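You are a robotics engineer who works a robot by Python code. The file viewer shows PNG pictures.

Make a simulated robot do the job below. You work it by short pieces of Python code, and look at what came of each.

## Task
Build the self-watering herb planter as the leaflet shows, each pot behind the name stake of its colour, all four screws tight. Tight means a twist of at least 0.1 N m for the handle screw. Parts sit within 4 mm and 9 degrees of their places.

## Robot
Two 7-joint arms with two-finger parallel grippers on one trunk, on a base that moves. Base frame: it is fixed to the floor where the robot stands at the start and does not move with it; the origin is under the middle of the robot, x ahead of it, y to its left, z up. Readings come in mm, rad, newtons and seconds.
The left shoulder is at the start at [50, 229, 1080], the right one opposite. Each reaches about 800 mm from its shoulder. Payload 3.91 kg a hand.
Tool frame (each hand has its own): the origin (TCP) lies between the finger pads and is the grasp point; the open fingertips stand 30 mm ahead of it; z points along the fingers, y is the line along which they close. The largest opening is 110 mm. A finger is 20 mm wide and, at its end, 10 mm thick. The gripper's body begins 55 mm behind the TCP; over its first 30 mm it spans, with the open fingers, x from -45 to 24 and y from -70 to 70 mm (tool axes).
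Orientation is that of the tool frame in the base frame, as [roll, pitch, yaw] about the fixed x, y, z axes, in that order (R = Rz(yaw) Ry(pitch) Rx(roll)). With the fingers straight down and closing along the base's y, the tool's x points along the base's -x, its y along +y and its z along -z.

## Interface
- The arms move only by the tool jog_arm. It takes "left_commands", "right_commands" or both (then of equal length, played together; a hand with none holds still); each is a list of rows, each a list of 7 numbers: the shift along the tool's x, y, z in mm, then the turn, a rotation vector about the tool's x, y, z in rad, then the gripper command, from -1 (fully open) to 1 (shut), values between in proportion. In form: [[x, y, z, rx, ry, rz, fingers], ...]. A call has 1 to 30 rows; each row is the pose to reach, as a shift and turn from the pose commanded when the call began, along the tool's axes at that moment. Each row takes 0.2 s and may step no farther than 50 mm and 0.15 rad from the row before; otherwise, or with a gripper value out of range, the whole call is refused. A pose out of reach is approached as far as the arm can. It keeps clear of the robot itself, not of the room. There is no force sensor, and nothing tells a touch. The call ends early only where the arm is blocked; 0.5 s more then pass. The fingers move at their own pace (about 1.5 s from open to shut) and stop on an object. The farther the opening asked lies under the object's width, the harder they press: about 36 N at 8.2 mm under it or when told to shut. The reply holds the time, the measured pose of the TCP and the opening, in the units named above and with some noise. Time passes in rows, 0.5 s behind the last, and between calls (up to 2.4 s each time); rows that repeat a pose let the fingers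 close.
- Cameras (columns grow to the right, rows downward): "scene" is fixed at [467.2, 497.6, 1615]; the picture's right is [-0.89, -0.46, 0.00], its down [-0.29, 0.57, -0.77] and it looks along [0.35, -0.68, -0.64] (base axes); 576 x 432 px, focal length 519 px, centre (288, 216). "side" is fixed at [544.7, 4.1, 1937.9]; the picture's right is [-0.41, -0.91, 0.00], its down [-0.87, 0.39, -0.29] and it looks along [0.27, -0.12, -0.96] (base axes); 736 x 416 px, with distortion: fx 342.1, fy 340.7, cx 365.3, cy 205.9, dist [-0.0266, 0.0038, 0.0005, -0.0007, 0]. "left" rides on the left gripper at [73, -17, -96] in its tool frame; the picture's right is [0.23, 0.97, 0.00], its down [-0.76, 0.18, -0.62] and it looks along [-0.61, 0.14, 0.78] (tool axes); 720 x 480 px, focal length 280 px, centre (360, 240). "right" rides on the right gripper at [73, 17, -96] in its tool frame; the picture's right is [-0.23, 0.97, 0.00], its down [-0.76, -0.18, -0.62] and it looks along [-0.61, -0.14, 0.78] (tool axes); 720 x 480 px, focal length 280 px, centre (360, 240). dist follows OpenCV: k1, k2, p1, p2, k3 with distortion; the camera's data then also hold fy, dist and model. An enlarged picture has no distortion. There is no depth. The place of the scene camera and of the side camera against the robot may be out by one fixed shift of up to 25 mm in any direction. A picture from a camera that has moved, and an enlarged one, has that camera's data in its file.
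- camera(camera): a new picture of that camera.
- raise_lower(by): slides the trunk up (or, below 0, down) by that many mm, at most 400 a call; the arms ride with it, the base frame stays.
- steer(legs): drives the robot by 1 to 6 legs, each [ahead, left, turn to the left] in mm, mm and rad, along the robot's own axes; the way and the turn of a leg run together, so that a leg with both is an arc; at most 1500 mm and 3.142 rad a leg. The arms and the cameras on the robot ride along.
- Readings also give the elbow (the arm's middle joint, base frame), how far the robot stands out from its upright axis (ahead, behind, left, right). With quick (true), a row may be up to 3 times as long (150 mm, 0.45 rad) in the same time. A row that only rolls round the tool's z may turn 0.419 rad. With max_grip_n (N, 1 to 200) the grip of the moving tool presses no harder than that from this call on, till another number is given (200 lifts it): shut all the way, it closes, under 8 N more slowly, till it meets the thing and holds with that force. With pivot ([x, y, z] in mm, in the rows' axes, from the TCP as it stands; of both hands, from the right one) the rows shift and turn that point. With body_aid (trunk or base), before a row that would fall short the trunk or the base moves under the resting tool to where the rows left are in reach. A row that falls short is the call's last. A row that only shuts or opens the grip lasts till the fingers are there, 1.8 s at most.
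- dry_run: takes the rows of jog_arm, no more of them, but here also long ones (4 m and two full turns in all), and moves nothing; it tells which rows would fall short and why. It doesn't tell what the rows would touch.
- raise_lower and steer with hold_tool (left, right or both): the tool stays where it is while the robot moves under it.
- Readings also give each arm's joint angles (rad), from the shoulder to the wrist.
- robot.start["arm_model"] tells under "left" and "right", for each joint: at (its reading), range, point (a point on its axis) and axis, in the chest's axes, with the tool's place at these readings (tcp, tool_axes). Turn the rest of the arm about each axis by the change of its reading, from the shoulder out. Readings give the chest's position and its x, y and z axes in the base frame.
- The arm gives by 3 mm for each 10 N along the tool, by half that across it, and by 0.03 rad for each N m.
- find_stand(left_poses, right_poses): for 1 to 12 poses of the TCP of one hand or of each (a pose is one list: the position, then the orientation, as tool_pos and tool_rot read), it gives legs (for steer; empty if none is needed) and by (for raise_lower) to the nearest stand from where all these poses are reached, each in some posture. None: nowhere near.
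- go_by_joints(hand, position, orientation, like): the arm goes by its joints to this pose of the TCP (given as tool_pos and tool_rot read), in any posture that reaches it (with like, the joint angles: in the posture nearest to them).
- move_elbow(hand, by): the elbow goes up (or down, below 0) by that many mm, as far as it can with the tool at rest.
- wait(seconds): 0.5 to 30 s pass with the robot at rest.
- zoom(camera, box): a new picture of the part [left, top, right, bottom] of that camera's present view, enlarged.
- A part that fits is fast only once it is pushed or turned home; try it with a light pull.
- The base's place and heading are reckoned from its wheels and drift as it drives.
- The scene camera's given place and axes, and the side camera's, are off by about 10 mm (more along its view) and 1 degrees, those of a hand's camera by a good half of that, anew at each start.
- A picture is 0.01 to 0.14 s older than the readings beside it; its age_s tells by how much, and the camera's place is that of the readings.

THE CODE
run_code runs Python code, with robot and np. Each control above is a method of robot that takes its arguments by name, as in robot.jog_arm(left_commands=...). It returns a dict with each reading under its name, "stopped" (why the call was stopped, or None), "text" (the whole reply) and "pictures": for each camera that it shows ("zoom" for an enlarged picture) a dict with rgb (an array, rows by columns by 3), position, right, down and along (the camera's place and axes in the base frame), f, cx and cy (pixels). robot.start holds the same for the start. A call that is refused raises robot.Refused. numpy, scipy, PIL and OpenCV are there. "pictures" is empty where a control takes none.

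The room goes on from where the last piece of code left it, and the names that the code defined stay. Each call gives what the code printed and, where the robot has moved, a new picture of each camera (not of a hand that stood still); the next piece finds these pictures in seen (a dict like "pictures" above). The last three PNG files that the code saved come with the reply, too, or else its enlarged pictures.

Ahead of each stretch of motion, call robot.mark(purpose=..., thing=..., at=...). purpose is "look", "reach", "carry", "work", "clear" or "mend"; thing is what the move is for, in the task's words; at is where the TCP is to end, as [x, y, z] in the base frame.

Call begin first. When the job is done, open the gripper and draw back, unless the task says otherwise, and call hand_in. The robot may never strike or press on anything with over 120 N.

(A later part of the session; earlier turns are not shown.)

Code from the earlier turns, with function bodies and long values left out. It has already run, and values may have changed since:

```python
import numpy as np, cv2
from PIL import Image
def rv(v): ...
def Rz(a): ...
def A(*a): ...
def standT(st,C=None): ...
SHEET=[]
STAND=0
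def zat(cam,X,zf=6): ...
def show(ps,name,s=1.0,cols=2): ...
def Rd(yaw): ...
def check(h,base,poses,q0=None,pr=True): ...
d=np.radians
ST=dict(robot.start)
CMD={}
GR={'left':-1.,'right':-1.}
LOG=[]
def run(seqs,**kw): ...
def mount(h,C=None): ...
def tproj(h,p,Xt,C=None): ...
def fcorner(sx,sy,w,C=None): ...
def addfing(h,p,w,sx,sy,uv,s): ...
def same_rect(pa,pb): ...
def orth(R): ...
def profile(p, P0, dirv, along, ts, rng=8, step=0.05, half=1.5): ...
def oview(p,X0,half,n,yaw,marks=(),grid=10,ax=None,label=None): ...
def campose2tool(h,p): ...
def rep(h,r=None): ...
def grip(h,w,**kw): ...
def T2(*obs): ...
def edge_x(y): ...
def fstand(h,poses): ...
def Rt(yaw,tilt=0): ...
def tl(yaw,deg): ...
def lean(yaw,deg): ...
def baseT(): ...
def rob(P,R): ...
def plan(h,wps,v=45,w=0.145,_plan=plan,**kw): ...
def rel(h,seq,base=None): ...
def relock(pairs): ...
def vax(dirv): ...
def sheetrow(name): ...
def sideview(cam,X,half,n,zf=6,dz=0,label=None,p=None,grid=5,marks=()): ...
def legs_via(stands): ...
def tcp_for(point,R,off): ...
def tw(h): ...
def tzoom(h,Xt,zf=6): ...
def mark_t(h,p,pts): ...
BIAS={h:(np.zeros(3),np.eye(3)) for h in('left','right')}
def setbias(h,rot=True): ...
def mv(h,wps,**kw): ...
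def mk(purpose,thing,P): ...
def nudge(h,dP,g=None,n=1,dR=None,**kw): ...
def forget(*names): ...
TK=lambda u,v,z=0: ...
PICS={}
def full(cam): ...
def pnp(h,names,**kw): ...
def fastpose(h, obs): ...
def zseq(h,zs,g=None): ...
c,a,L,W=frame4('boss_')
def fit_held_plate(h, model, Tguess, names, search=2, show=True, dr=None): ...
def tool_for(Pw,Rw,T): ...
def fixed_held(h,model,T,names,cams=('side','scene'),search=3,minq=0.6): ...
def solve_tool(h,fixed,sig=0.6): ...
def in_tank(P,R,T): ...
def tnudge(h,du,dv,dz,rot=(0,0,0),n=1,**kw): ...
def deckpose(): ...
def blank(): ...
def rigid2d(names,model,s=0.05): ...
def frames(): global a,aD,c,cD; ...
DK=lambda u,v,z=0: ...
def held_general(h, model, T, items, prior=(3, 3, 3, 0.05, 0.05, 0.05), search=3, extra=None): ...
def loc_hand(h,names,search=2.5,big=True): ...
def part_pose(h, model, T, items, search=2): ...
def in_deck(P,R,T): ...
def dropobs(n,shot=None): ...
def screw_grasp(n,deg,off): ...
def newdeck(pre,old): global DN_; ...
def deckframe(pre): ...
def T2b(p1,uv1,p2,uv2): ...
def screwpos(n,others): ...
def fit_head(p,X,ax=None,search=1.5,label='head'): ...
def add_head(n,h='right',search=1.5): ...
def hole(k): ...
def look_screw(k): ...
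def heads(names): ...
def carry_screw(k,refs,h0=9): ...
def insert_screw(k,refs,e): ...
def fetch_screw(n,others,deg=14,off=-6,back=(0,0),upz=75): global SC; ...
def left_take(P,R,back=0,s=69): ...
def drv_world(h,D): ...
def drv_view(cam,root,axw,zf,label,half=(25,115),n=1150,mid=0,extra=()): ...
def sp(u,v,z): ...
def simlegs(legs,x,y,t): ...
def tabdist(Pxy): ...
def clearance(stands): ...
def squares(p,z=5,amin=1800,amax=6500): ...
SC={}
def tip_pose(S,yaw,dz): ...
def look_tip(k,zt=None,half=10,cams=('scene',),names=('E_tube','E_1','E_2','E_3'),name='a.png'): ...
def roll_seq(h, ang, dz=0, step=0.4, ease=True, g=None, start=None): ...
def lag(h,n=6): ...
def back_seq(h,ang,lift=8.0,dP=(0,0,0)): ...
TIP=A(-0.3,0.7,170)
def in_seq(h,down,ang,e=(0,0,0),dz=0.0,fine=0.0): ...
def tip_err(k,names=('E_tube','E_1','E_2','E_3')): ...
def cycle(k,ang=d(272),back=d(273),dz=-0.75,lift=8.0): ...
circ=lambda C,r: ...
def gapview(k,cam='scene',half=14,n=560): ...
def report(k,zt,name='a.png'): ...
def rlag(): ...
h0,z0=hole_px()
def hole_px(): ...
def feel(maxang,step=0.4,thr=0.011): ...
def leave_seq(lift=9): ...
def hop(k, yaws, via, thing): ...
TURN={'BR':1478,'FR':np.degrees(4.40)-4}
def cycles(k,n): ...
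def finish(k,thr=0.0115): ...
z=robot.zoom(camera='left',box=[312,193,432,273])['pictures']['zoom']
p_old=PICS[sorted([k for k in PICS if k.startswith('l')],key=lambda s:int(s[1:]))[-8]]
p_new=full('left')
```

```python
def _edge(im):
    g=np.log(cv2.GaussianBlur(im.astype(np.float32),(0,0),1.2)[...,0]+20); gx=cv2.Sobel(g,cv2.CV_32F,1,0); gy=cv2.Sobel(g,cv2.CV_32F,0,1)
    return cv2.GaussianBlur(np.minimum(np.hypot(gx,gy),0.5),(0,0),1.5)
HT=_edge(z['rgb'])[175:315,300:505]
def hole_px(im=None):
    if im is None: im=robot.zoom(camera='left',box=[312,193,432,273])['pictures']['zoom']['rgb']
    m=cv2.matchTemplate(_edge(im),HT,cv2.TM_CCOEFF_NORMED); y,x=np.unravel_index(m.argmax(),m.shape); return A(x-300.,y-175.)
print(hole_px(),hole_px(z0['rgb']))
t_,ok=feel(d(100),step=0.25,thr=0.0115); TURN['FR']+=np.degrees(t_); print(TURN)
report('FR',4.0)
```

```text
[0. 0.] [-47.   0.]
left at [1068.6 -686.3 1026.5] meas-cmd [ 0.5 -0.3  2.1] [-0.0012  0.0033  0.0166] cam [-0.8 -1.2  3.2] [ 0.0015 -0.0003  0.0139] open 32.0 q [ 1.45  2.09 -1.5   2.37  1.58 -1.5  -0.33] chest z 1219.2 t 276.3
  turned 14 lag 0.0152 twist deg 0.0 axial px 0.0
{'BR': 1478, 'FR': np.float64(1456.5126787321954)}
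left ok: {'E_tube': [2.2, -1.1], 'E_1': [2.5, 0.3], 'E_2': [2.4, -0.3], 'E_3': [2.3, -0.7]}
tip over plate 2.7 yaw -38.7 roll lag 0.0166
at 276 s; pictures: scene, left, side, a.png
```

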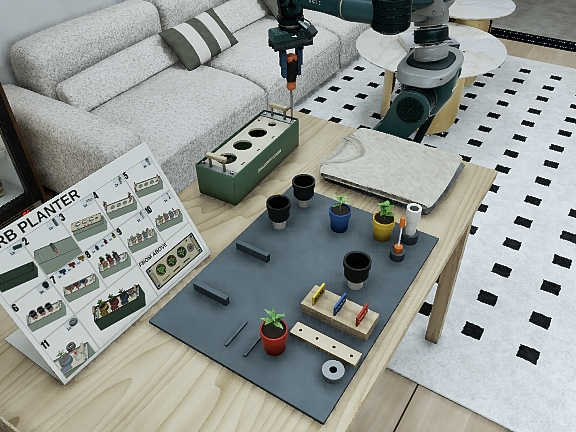

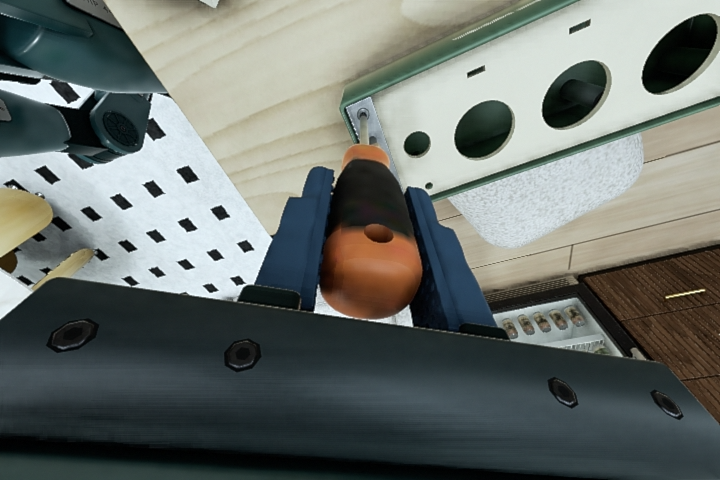

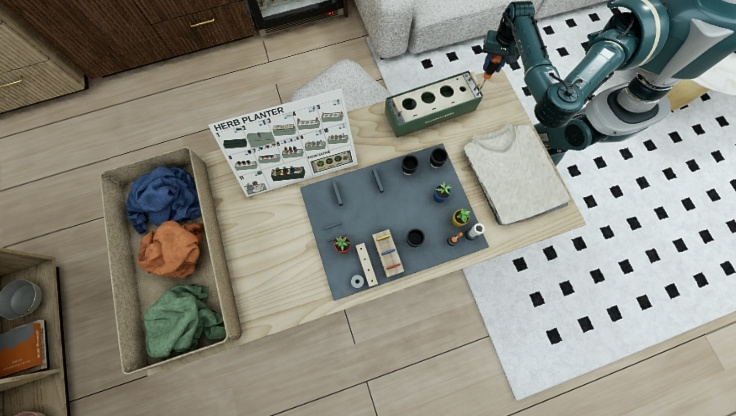

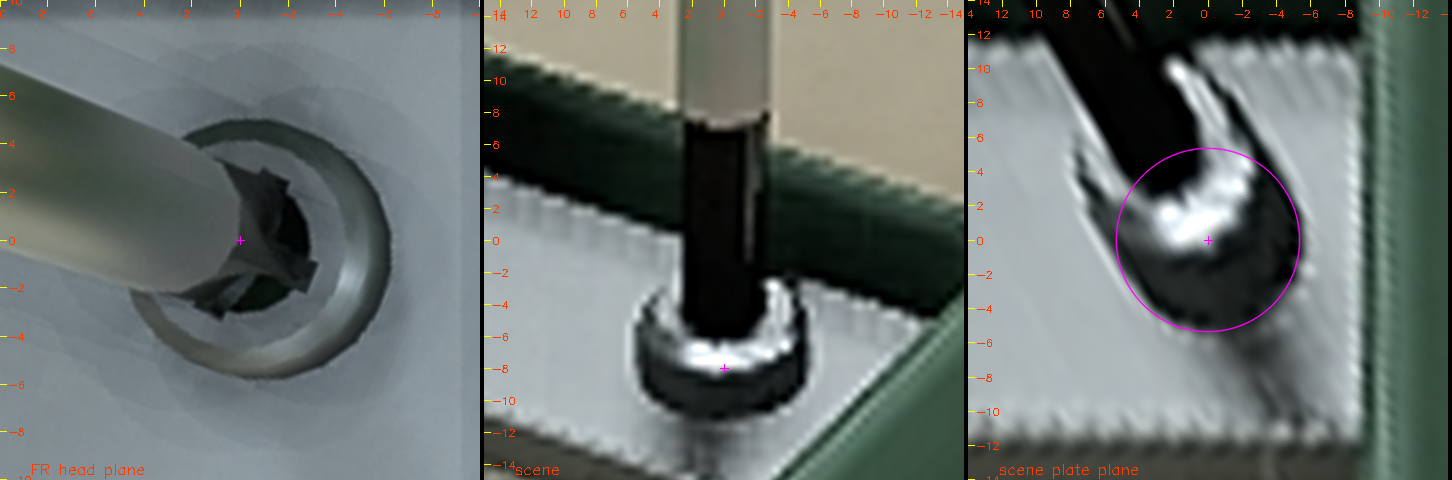

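```python
SC['FL']=hole('FL')+Rz(a)@A(0,0,7.8); SC['BL']=hole('BL')+Rz(a)@A(0,0,7.8)
print(check('left',(baseT()[0][0],baseT()[0][1],baseT()[1],1220),[(k,hole(k)+A(0,0,182),Rd(d(165))) for k in ('FL','BL')],[1.6,1.8,-1.6,1.1,1.56,-1.57,2.2]))
BIAS['left']=(A(-1.0,-0.3,-1.5),rv(A(0.0,0.002,0)))
off=Rz(a)@A(0,-6,0)
hop('FL',[-25,60,150,165],[hole('FR')+off+A(0,0,42),0.5*(hole('FR')+hole('FL'))+2*off+A(0,0,50),hole('FL')+off+A(0,0,42)],'front left screw')
T_=look_tip('FL')
```

```text
FL         err   0.0 margin 0.44 [ 1.5   1.81 -1.51  1.08  1.59 -1.57  2.21] elbow [ 858. -582. 1225.]
BL         err   0.0 margin 0.42 [ 1.53  1.51 -1.5   0.79  1.55 -1.59  2.22] elbow [ 949. -585. 1220.]
[(np.float64(3.4955163673069693e-13), np.float64(0.4351437174649797)), (np.float64(3.8538347554305125e-13), np.float64(0.41631684534049174))]
dry: every row is in reach
left at [1083.2 -380.7 1034.6] meas-cmd [-0.1 -0.7 -2.1] [0.0018 0.0036 0.0003] cam [-0.7  0.3 -2.8] [-0.0016  0.0028  0.0013] open 31.8 q [ 1.29  1.82 -1.38  1.08  1.67 -1.53  2.21] chest z 1215.9 t 282.7
left ok: {'E_tube': [1.1, -0.6], 'E_1': [1.2, -0.5], 'E_2': [1.2, -0.4], 'E_3': [1.1, -0.4]}
tip-screw (u,v,z) [-0.66 -1.05  2.82] tip over plate 10.62 yaw 165.1 tilt [-0.0013 -0.0009] n 4
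at 283 s; pictures: scene, left, side, a.png
```

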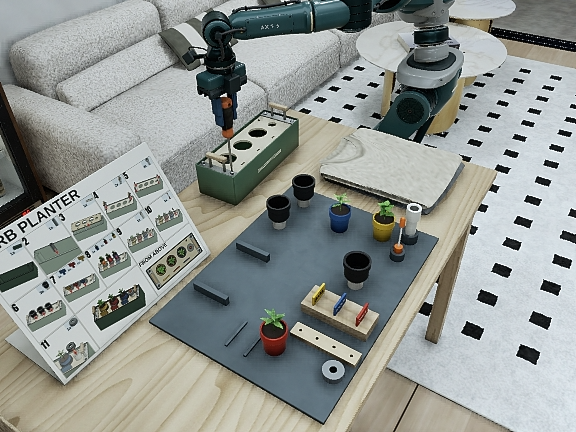

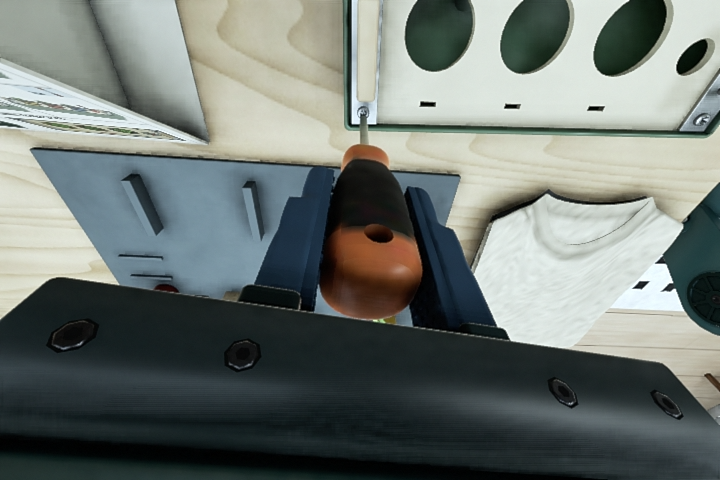

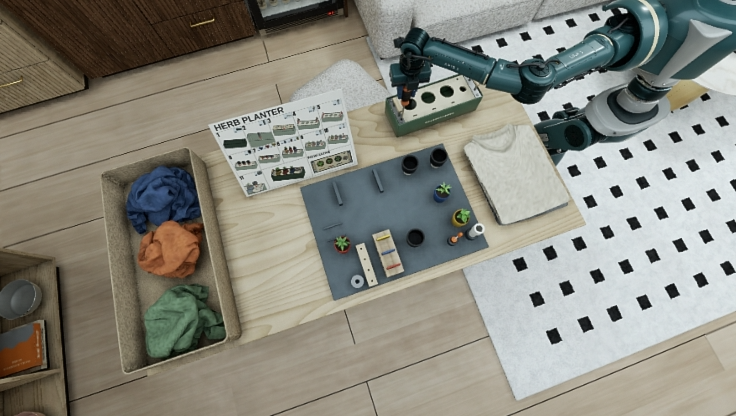

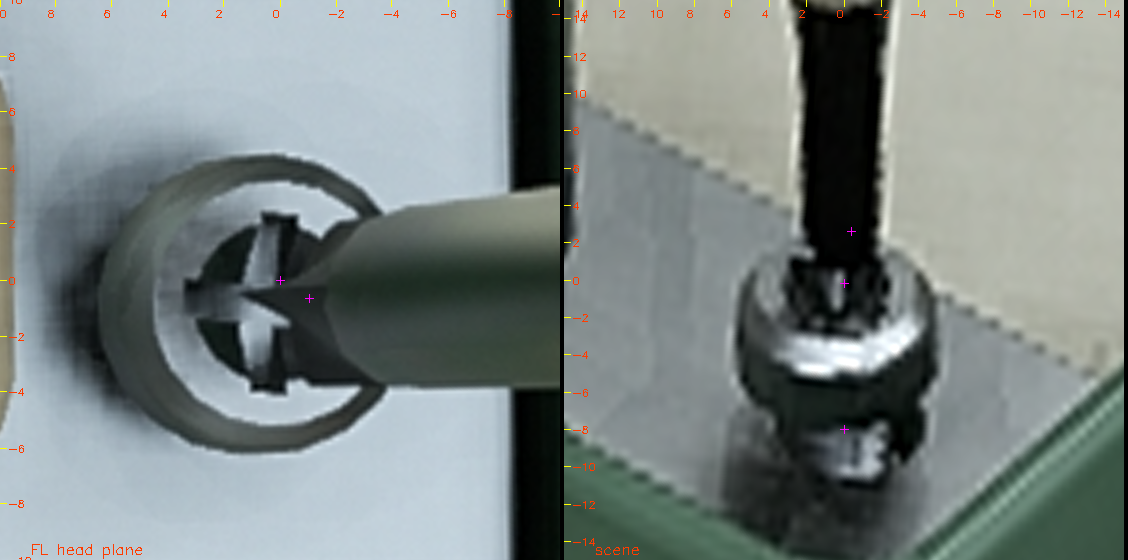

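```python
SC['FL']=SC['FL']+Rz(a)@A(-0.8,0.2,0)
def in_seq(h,down,ang,e=(0,0,0),dz=0.0,pre=0.0):
    P,R=CMD[h]; g=GR[h]; e=standT(STAND)[0].T@np.asarray(e,float); R=R@Rz(-pre)
    s=[(P+e+A(0,0,-down*0.15),R,g),(P+e+A(0,0,-down*0.6),R,g),(P+e+A(0,0,-down),R,g)]
    s+=[(s[-1][0],R@Rz(0.15),g)]
    s+=roll_seq(h,ang-0.15,step=0.4,dz=dz,start=s[-1])
    return s
P_,R_=tw('left'); e=SC['FL']-(P_+R_@TIP); e[2]=0; print(Rz(-a)@e)
mk('work','front left screw',P_+A(0,0,-7))
run({'left':in_seq('left',7.2,5.05,e=e*0.8,dz=-0.8,pre=d(6))})
TURN['FL']=np.degrees(5.05)-4
report('FL',7.0)
```

```text
[-0.1413  1.248   0.    ]
left at [1082.3 -380.8 1030.1] meas-cmd [-2.  -0.9  1.4] [0.0036 0.003  0.0054] cam [-1.  -1.5  0.5] [0.0043 0.0019 0.005 ] open 31.8 q [ 1.36  1.81 -1.44  1.09  1.65 -1.52 -2.73] chest z 1216.2 t 286.6
left ok: {'E_1': [1.6, -0.6]}
tip over plate 5.48 yaw -118.1 roll lag 0.0054
at 287 s; pictures: scene, left, side, a.png
```

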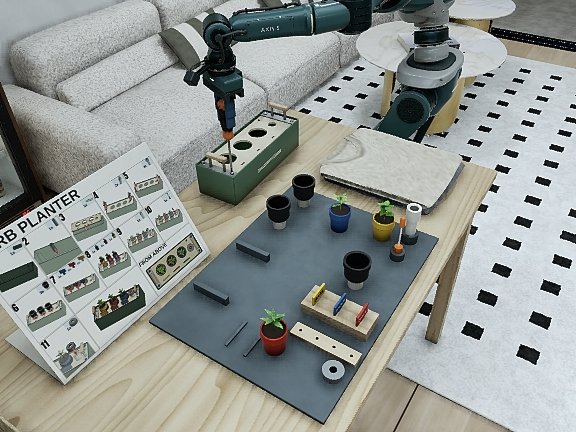

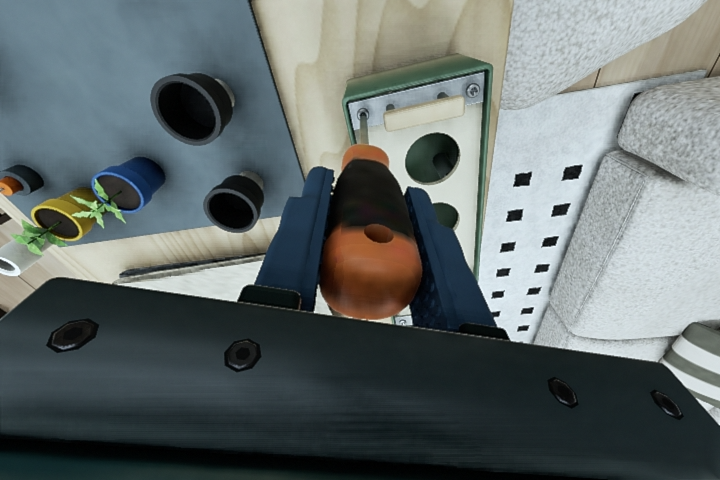

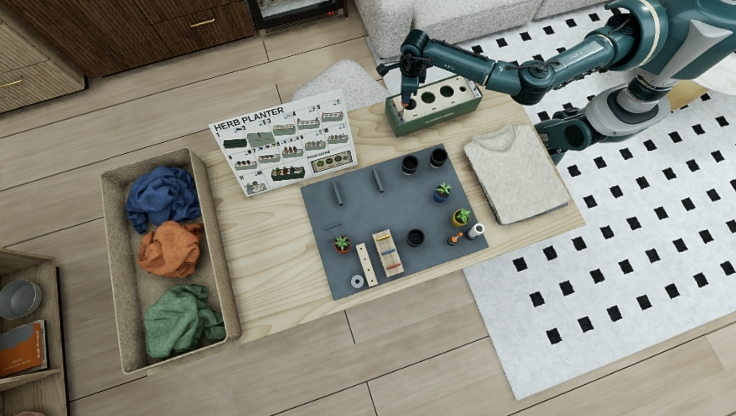

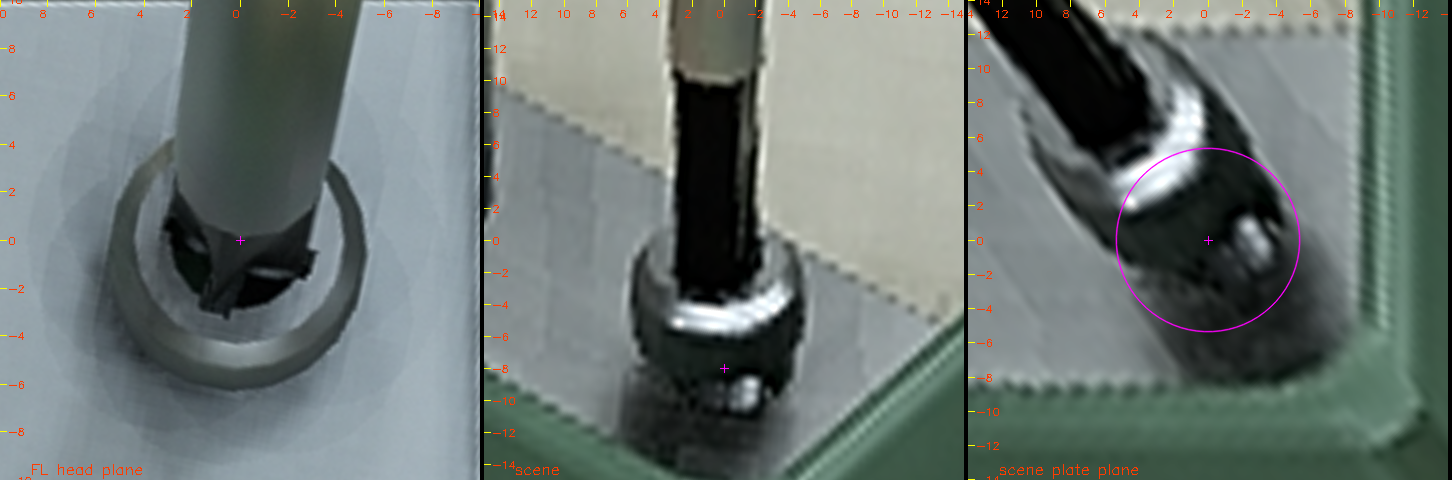

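```python
cycles('FL',4)
report('FL',4.1)
```

```text
left at [1082.8 -379.3 1033.9] meas-cmd [-1.5  0.6 -2.8] [ 0.0003 -0.0004 -0.0037] cam [-0.9 -1.5 -1.9] [ 0.0004  0.0005 -0.0024] open 31.8 q [ 1.36  1.81 -1.43  1.08  1.64 -1.54  2.01] chest z 1218.6 t 289.8
left ok: {'E_1': [0.6, -1.6]}
hover: tip-screw (u,v) [0.2  0.43] tip over plate 11.17
left at [1083.5 -380.7 1029.1] meas-cmd [-0.8 -0.8  1.1] [0.0014 0.0053 0.0024] cam [ 0.3 -2.   0.2] [0.0031 0.0057 0.0024] open 31.8 q [ 1.36  1.81 -1.45  1.08  1.65 -1.52 -2.73] chest z 1218.6 t 293.4
total 555 lag 0.0024 [1. 0.]
left at [1084.3 -380.  1033.3] meas-cmd [-0.  -0.1 -2.7] [ 0.0003 -0.0004  0.0013] cam [-0.2  0.  -0.8] [-0.0007  0.0005  0.0009] open 31.8 q [ 1.31  1.82 -1.4   1.08  1.66 -1.53  2.01] chest z 1217.2 t 296.7
left ok: {'E_1': [1.4, -0.6]}
hover: tip-screw (u,v) [-0.2   0.36] tip over plate 11.75
left at [1083.8 -379.5 1030.1] meas-cmd [-0.5  0.4  2.9] [0.0121 0.0065 0.0055] cam [-2.3 -0.4  3.2] [0.0138 0.0066 0.0054] open 31.8 q [ 1.41  1.81 -1.47  1.09  1.62 -1.53 -2.72] chest z 1218.3 t 300.2
total 825 lag 0.0054 [1. 1.]
left at [1083.4 -378.7 1033.8] meas-cmd [-0.9  1.2 -1.4] [-0.0058  0.0035  0.0023] cam [-1.8 -0.1 -1.9] [-0.0049  0.0032  0.0037] open 31.8 q [ 1.43  1.8  -1.48  1.07  1.62 -1.55  2.01] chest z 1222.9 t 303.5
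left ok: {'E_1': [0.1, -1.2]}
hover: tip-screw (u,v) [ 0.13 -0.39] tip over plate 9.72
left at [1082.9 -380.2 1027.2] meas-cmd [-1.4 -0.3  0.7] [0.0009 0.0021 0.0034] cam [-1.1 -0.5  0.4] [0.0007 0.0018 0.0019] open 31.8 q [ 1.46  1.81 -1.52  1.08  1.62 -1.54 -2.74] chest z 1220.6 t 307.2
total 1095 lag 0.0027 [2. 1.]
left at [1083.4 -380.5 1033.2] meas-cmd [-0.9 -0.6 -1.3] [0.0005 0.005  0.0013] cam [-0.9 -2.4 -1.3] [-0.0009  0.0042  0.0009] open 31.8 q [ 1.4   1.81 -1.45  1.09  1.63 -1.55  2.02] chest z 1217.9 t 310.6
left ok: {'E_1': [1.7, -1.7]}
hover: tip-screw (u,v) [ 1.28 -1.18] tip over plate 9.59
left at [1082.2 -378.  1026. ] meas-cmd [-3.   1.1  0.3] [-0.0059  0.0043  0.0064] cam [-2.1 -0.3  1.1] [-0.0051  0.0039  0.0044] open 31.8 q [ 1.37  1.8  -1.46  1.06  1.66 -1.53 -2.74] chest z 1216.7 t 314.3
total 1365 lag 0.0054 [2. 1.]
left ok: {'E_1': [1.2, -0.1]}
tip over plate 3.22 yaw -118.1 roll lag 0.0064
at 314 s; pictures: scene, left, side, h.png, c.png, a.png
```

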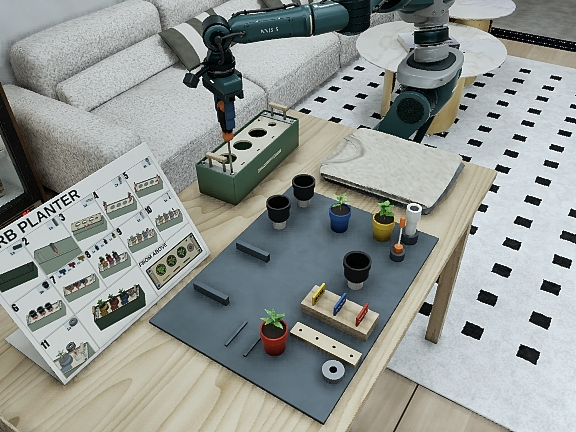

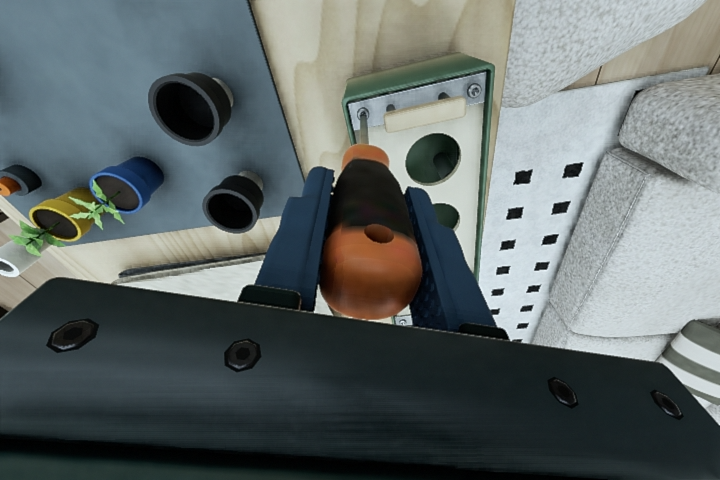

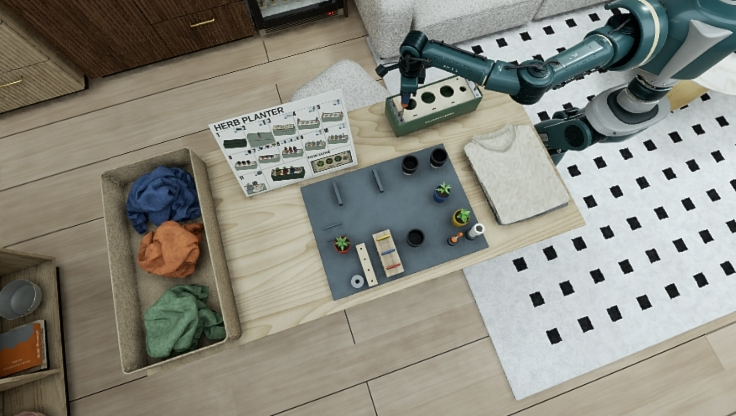

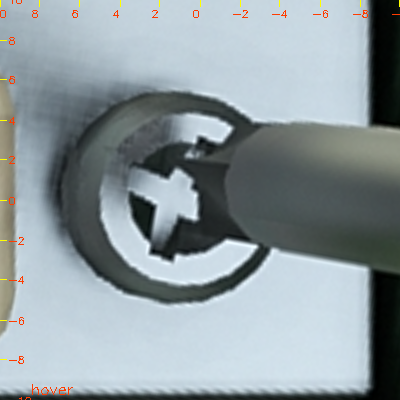

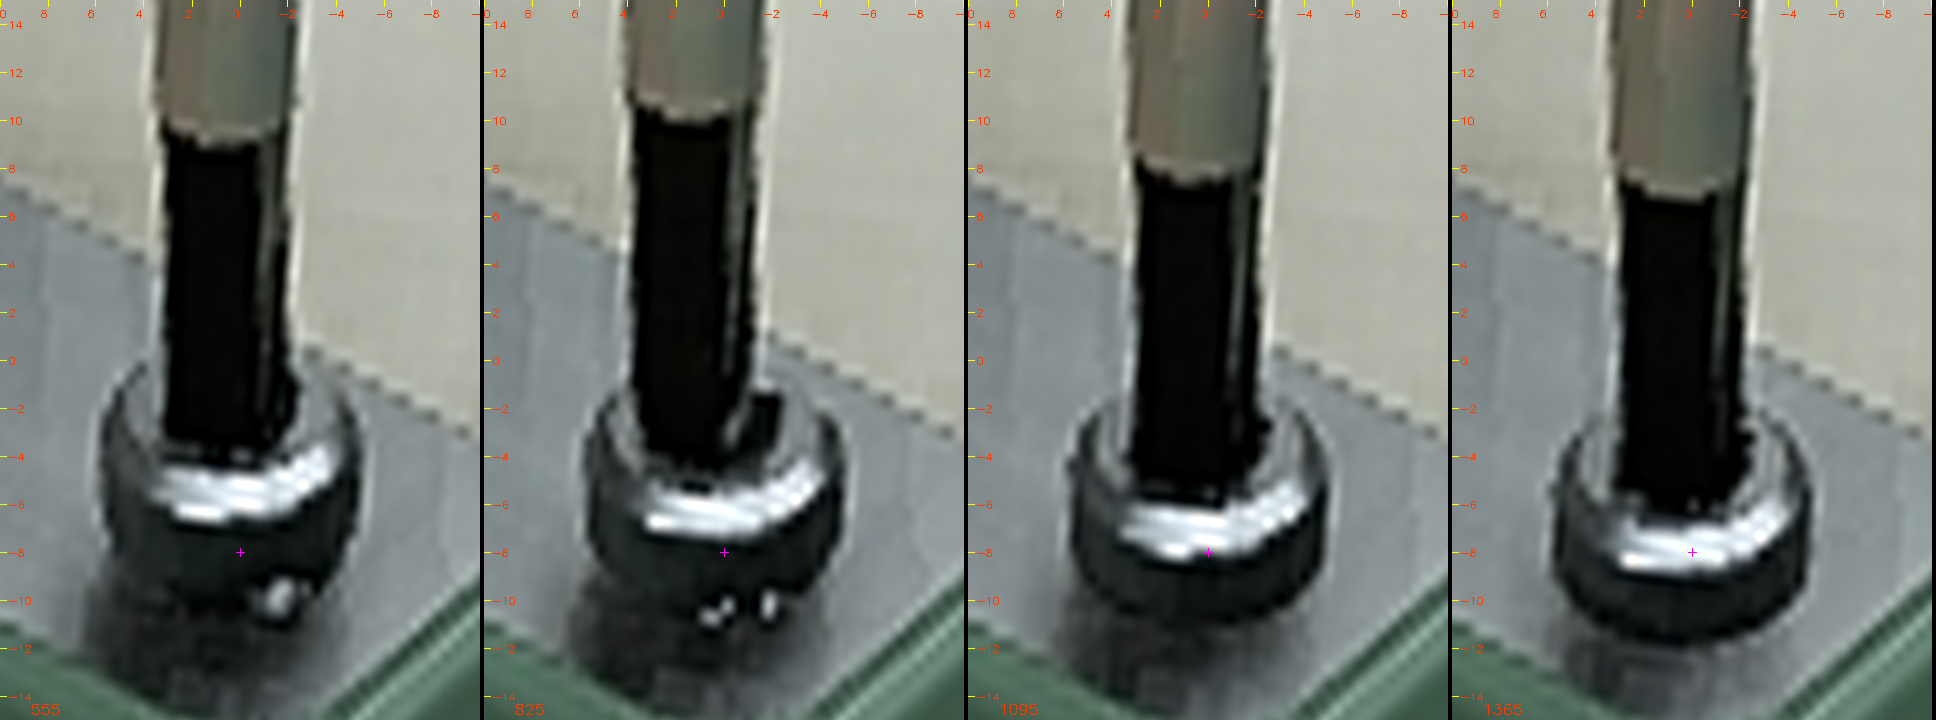

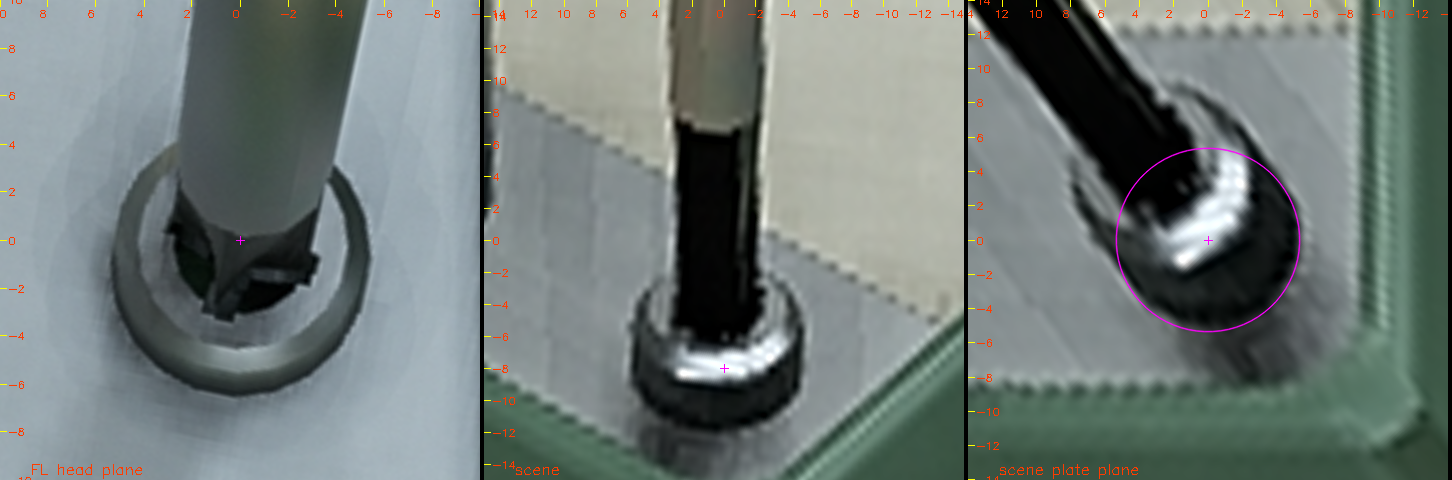

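```python
S=SC['BL']; z=zat('left',S,6); im=oview(z,S,10,560,a,grid=2,marks=[S],label='BL left'); SHEET.clear(); Image.fromarray(im).save('b.png')
finish('FL',thr=0.0135)
report('FL',4.0)
```

```text
left at [1085.1 -379.9 1033.4] meas-cmd [-0.1 -0.9 -0.3] [-0.0017  0.0005 -0.0037] cam [-1.4 -0.3 -0.6] [-0.0019 -0.0001 -0.0035] open 31.8 q [ 1.4   1.81 -1.46  1.08  1.64 -1.54  2.01] chest z 1220.5 t 317.7
left ok: {'E_1': [0.8, -0.7]}
hover: tip-screw (u,v) [-0.56  0.71] tip over plate 9.64
left at [1083.9 -380.5 1026.5] meas-cmd [-0.8 -1.1  0.9] [-0.0015  0.0066  0.0004] cam [-0.5 -0.4  2.7] [-0.0019  0.0051  0.0015] open 31.8 q [ 1.44  1.8  -1.51  1.07  1.63 -1.52  0.93] chest z 1221.6 t 319.6
total 1425.0 lag 0.0009896927462805232
left at [1083.5 -380.6 1027. ] meas-cmd [-1.2 -1.2  1.5] [0.0035 0.0048 0.0054] cam [-0.8 -0.5  1.3] [0.0023 0.0033 0.0031] open 31.8 q [ 1.42  1.81 -1.51  1.08  1.64 -1.52  0.64] chest z 1221.6 t 320.2
  turned 17 lag 0.0043 twist deg 0.0 axial px 0.0
left at [1082.6 -379.3 1027.1] meas-cmd [-2.1  0.2  1.6] [-0.0032  0.0031  0.0114] cam [-0.4  0.2  1.2] [-0.0031  0.0044  0.0104] open 31.7 q [ 1.45  1.8  -1.52  1.07  1.62 -1.54  0.34] chest z 1220.4 t 320.7
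  turned 34 lag 0.0109 twist deg 0.0 axial px 0.0
left at [1082.9 -379.2 1027.1] meas-cmd [-1.8  0.2  1.7] [-0.0039  0.0069  0.0164] cam [-1.1 -0.3  2. ] [-0.0029  0.0056  0.016 ] open 31.7 q [ 1.44  1.8  -1.51  1.07  1.63 -1.54  0.05] chest z 1220.5 t 321.3
  turned 52 lag 0.0162 twist deg -0.2 axial px 0.0
total 1476.566201561774 True
left ok: {'E_1': [1.2, -0.2]}
tip over plate 3.63 yaw 41.4 roll lag 0.0164
at 321 s; pictures: scene, left, side, b.png, h.png, a.png
```

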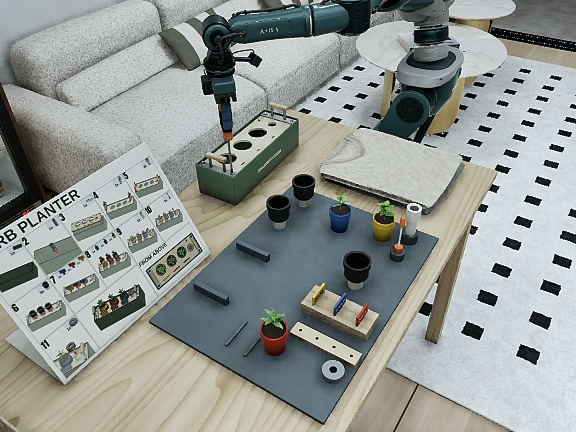

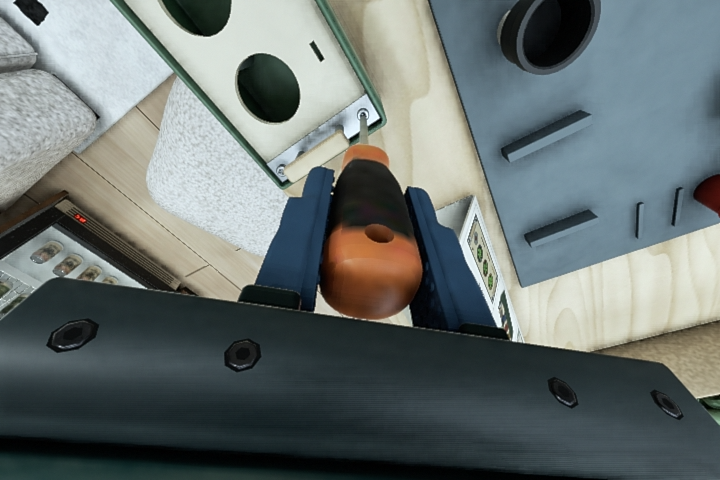

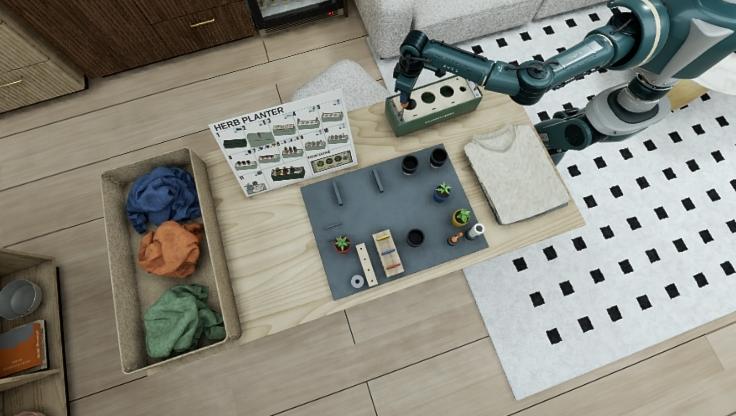

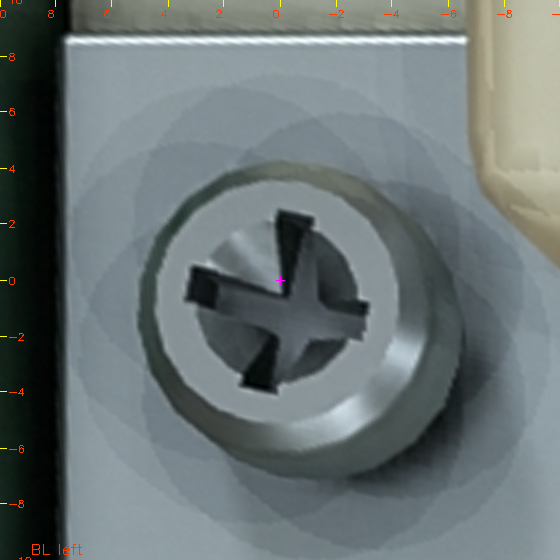

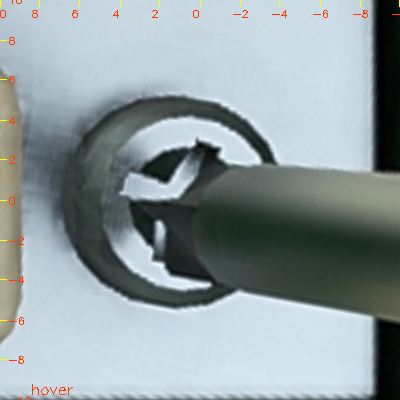

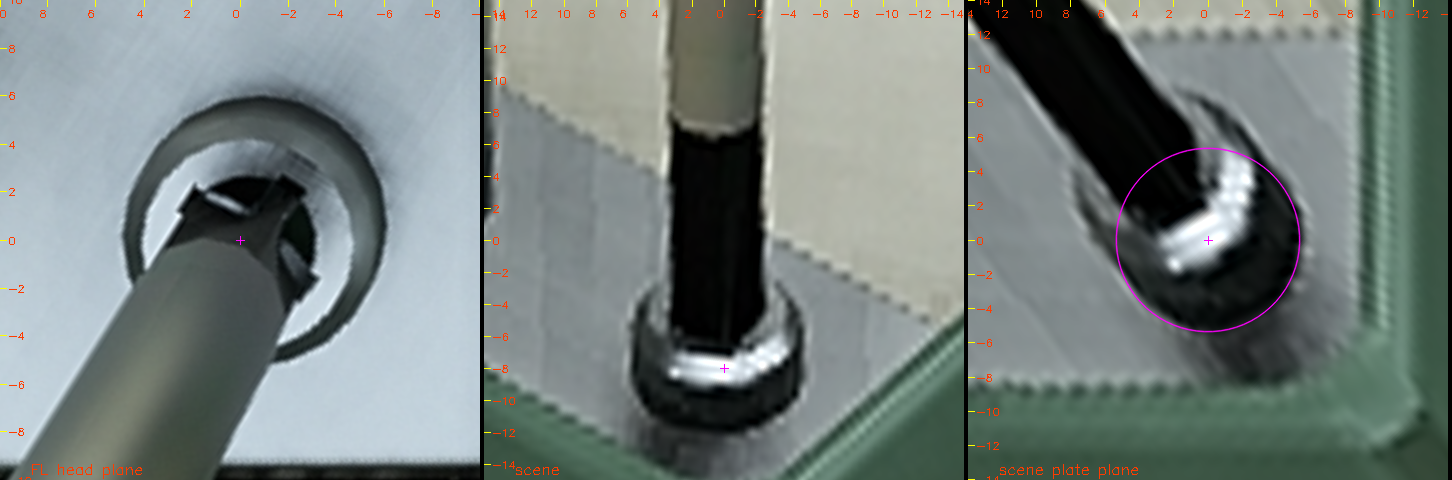

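```python
SC['BL']=hole('BL')+Rz(a)@A(-0.75,0.1,7.8)
hop('BL',[65,140,162],[hole('FL')+A(0,0,60),hole('BL')+A(0,0,60)],'back left screw')
T_=look_tip('BL')
```

```text
dry: every row is in reach
left at [1174.5 -384.8 1034.8] meas-cmd [-0.9 -0.9 -1.9] [-0.003   0.0019 -0.0033] cam [-2.  -0.1 -1.9] [-0.0021  0.0022 -0.0013] open 31.7 q [ 1.3   1.51 -1.23  0.8   1.52 -1.61  2.16] chest z 1219.4 t 325.6
left ok: {'E_tube': [-0.1, 0.4], 'E_1': [-0.4, 0.5], 'E_2': [-0.2, 0.5], 'E_3': [-0.2, 0.5]}
tip-screw (u,v,z) [ 0.72 -0.72  3.37] tip over plate 11.17 yaw 161.9 tilt [ 0.     -0.0023] n 4
at 326 s; pictures: scene, left, side, a.png
```

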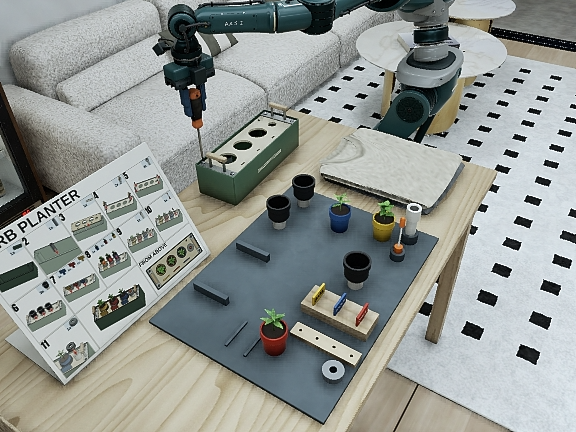

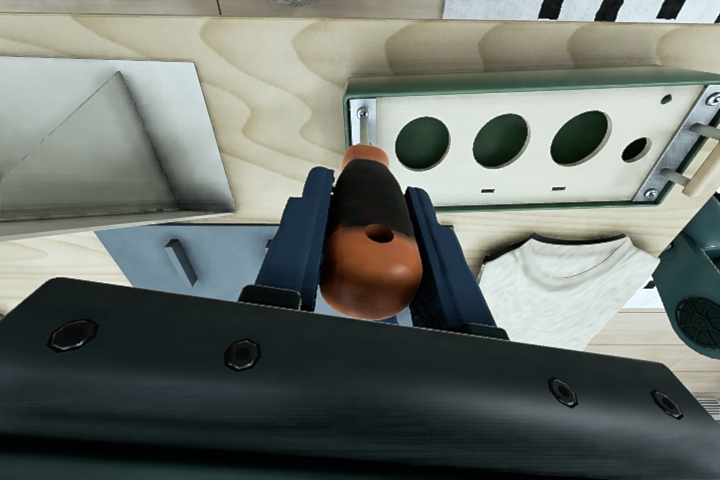

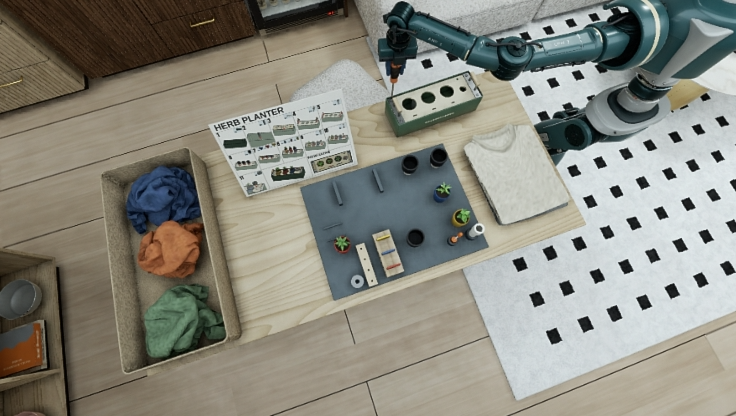

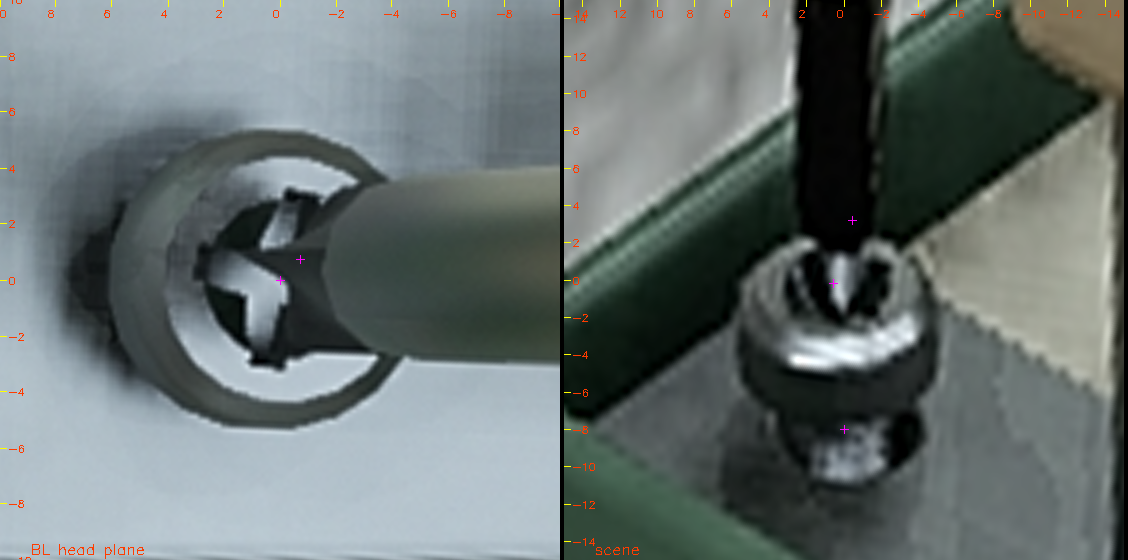

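```python
SC['BL']=SC['BL']+Rz(a)@A(0.05,-0.2,0)
P_,R_=tw('left'); e=SC['BL']-(P_+R_@TIP); e[2]=0; print(Rz(-a)@e)
mk('work','back left screw',P_+A(0,0,-8))
run({'left':in_seq('left',7.8,4.92,e=e*0.8,dz=-0.8,pre=d(1))})
TURN['BL']=np.degrees(4.92)-4
report('BL',7.0)
```

```text
[-0.6668  0.5181  0.    ]
left at [1173.3 -383.3 1030.7] meas-cmd [-2.5  0.1  2.6] [-0.0029 -0.0029  0.0031] cam [-1.6 -2.   0.8] [-0.0027 -0.001   0.0049] open 31.7 q [ 1.17  1.51 -1.12  0.79  1.52 -1.58 -2.74] chest z 1222.3 t 329.2
left ok: {}
tip over plate 5.49 yaw -118.6 roll lag 0.0031
at 329 s; pictures: scene, left, side, a.png
```

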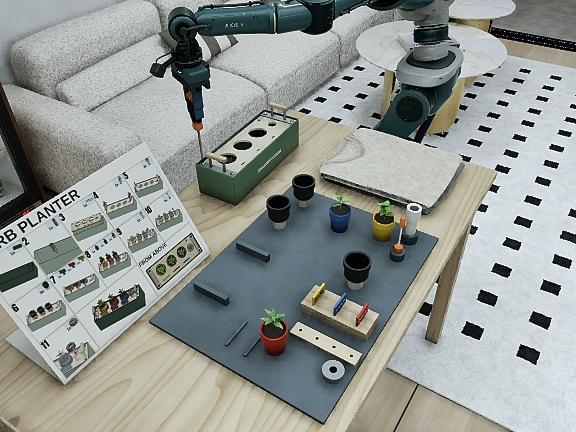

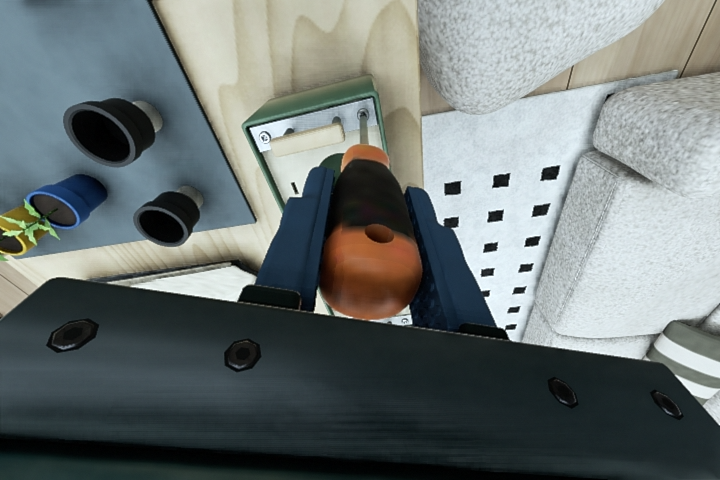

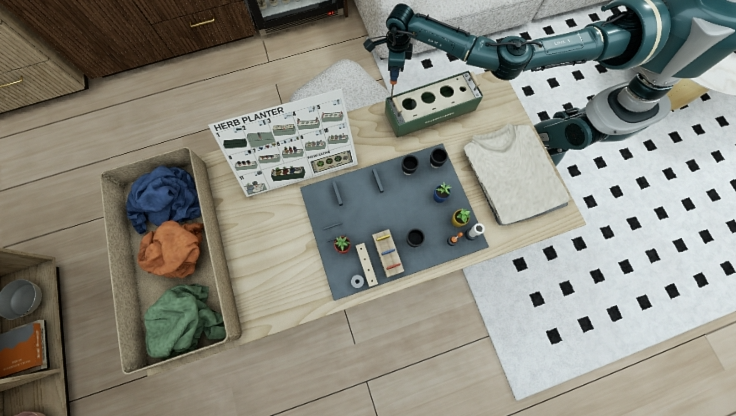

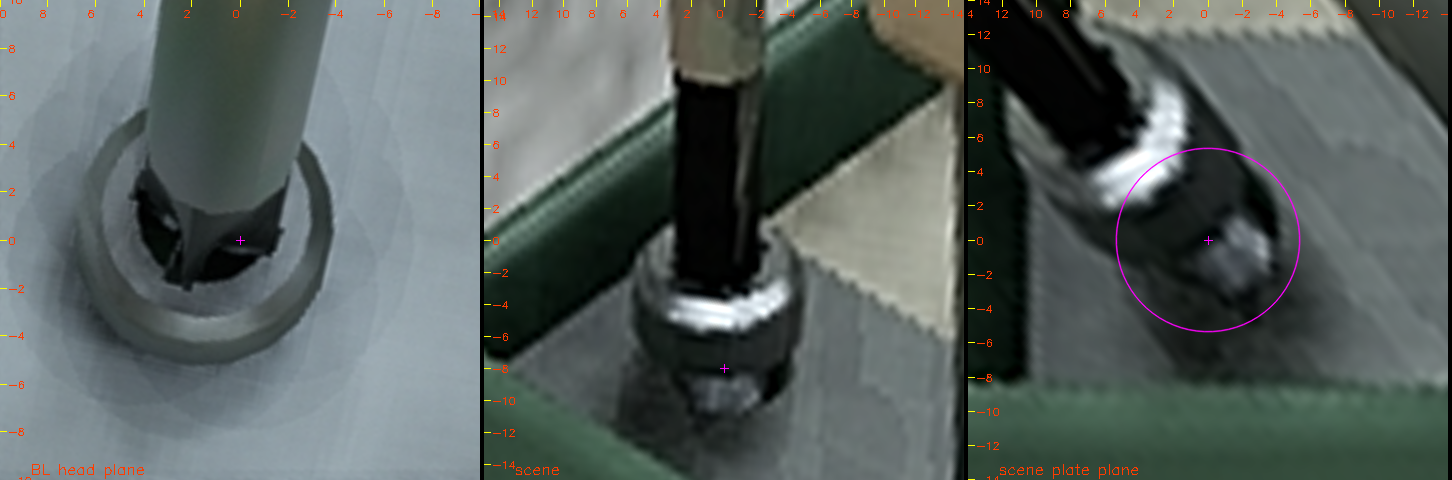

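```python
cycles('BL',4)
report('BL',4.1)
```

```text
left at [1175.7 -383.3 1035.1] meas-cmd [-0.1  0.  -1. ] [-0.0017  0.0005 -0.001 ] cam [-0.5  0.1 -1.9] [0.0019 0.0023 0.0005] open 31.7 q [ 1.02  1.5  -0.92  0.79  1.47 -1.62  2.01] chest z 1222.6 t 332.5
left ok: {'E_tube': [1.2, 0.9], 'E_1': [1.2, 0.8], 'E_2': [1.2, 0.8], 'E_3': [1.2, 0.9]}
hover: tip-screw (u,v) [-0.65 -0.11] tip over plate 10.95
left at [1173.8 -384.  1028.5] meas-cmd [-2.  -0.2  1.1] [ 0.0038 -0.003   0.0041] cam [-3.  -1.1  1.9] [ 0.0041 -0.0025  0.0037] open 31.7 q [ 0.87  1.51 -0.8   0.81  1.49 -1.59 -2.73] chest z 1222.8 t 336.0
total 548 lag 0.0039 [5. 1.]
left at [1174.7 -383.8 1033.6] meas-cmd [-1.1  0.  -1.8] [-0.0012  0.0014 -0.002 ] cam [-0.7 -2.  -1. ] [-0.0026  0.0004 -0.005 ] open 31.7 q [ 0.78  1.48 -0.61  0.79  1.41 -1.64  2.  ] chest z 1223.7 t 339.3
left ok: {'E_tube': [1.1, -2.6], 'E_1': [1.3, -2.3], 'E_2': [1.3, -2.4], 'E_3': [1.2, -2.5]}
hover: tip-screw (u,v) [-0.24 -0.18] tip over plate 10.81
left at [1174.5 -384.1 1028.8] meas-cmd [-1.3 -0.3  2.2] [-0.0015 -0.0025  0.0041] cam [-2.3 -1.3  0.8] [-0.0014 -0.0032  0.0042] open 31.7 q [ 0.69  1.48 -0.56  0.8   1.43 -1.62 -2.74] chest z 1223.2 t 342.9
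total 818 lag 0.0041 [5. 0.]
left at [1175.3 -383.4 1033.6] meas-cmd [-0.5  0.4 -1. ] [-0.003   0.0001 -0.0051] cam [-1.5  0.5 -2. ] [-0.0026  0.0003 -0.0031] open 31.7 q [ 0.7   1.48 -0.53  0.79  1.4  -1.64  2.  ] chest z 1223.6 t 346.4
left ok: {'E_tube': [1.2, 0.3], 'E_1': [1.4, 0.2], 'E_2': [1.4, 0.3], 'E_3': [1.3, 0.3]}
hover: tip-screw (u,v) [-0.33 -0.98] tip over plate 9.39
left at [1174.5 -384.1 1028.1] meas-cmd [-2.   0.   2.2] [ 0.0008 -0.0003  0.0011] cam [-2.1 -2.   1.2] [0.0012 0.001  0.0011] open 31.7 q [ 0.65  1.48 -0.5   0.8   1.42 -1.62 -2.74] chest z 1223.9 t 350.0
total 1088 lag 0.0011 [6. 0.]
left at [1175.5 -383.4 1032.3] meas-cmd [-1.   0.7 -1.6] [-0.0043 -0.0004 -0.0031] cam [-0.9 -0.2 -1.8] [-0.0053 -0.001  -0.0031] open 31.7 q [ 0.6   1.44 -0.34  0.78  1.31 -1.68  1.98] chest z 1225.6 t 353.2
left ok: {'E_tube': [2.3, -2.6], 'E_1': [2.2, -1.9], 'E_2': [2.3, -2.0], 'E_3': [2.3, -2.3]}
hover: tip-screw (u,v) [-0.84 -0.47] tip over plate 8.27
left at [1174.5 -384.3 1027. ] meas-cmd [-2.3  0.4  1.9] [ 0.0003 -0.0012  0.0031] cam [-2.3 -1.7  1.8] [ 0.0009 -0.002   0.0039] open 31.7 q [ 0.64  1.48 -0.48  0.8   1.41 -1.63 -2.74] chest z 1224.2 t 356.8
total 1358 lag 0.0035 [6. 0.]
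left ok: {}
tip over plate 3.51 yaw -118.7 roll lag 0.0031
at 357 s; pictures: scene, left, side, h.png, c.png, a.png
```

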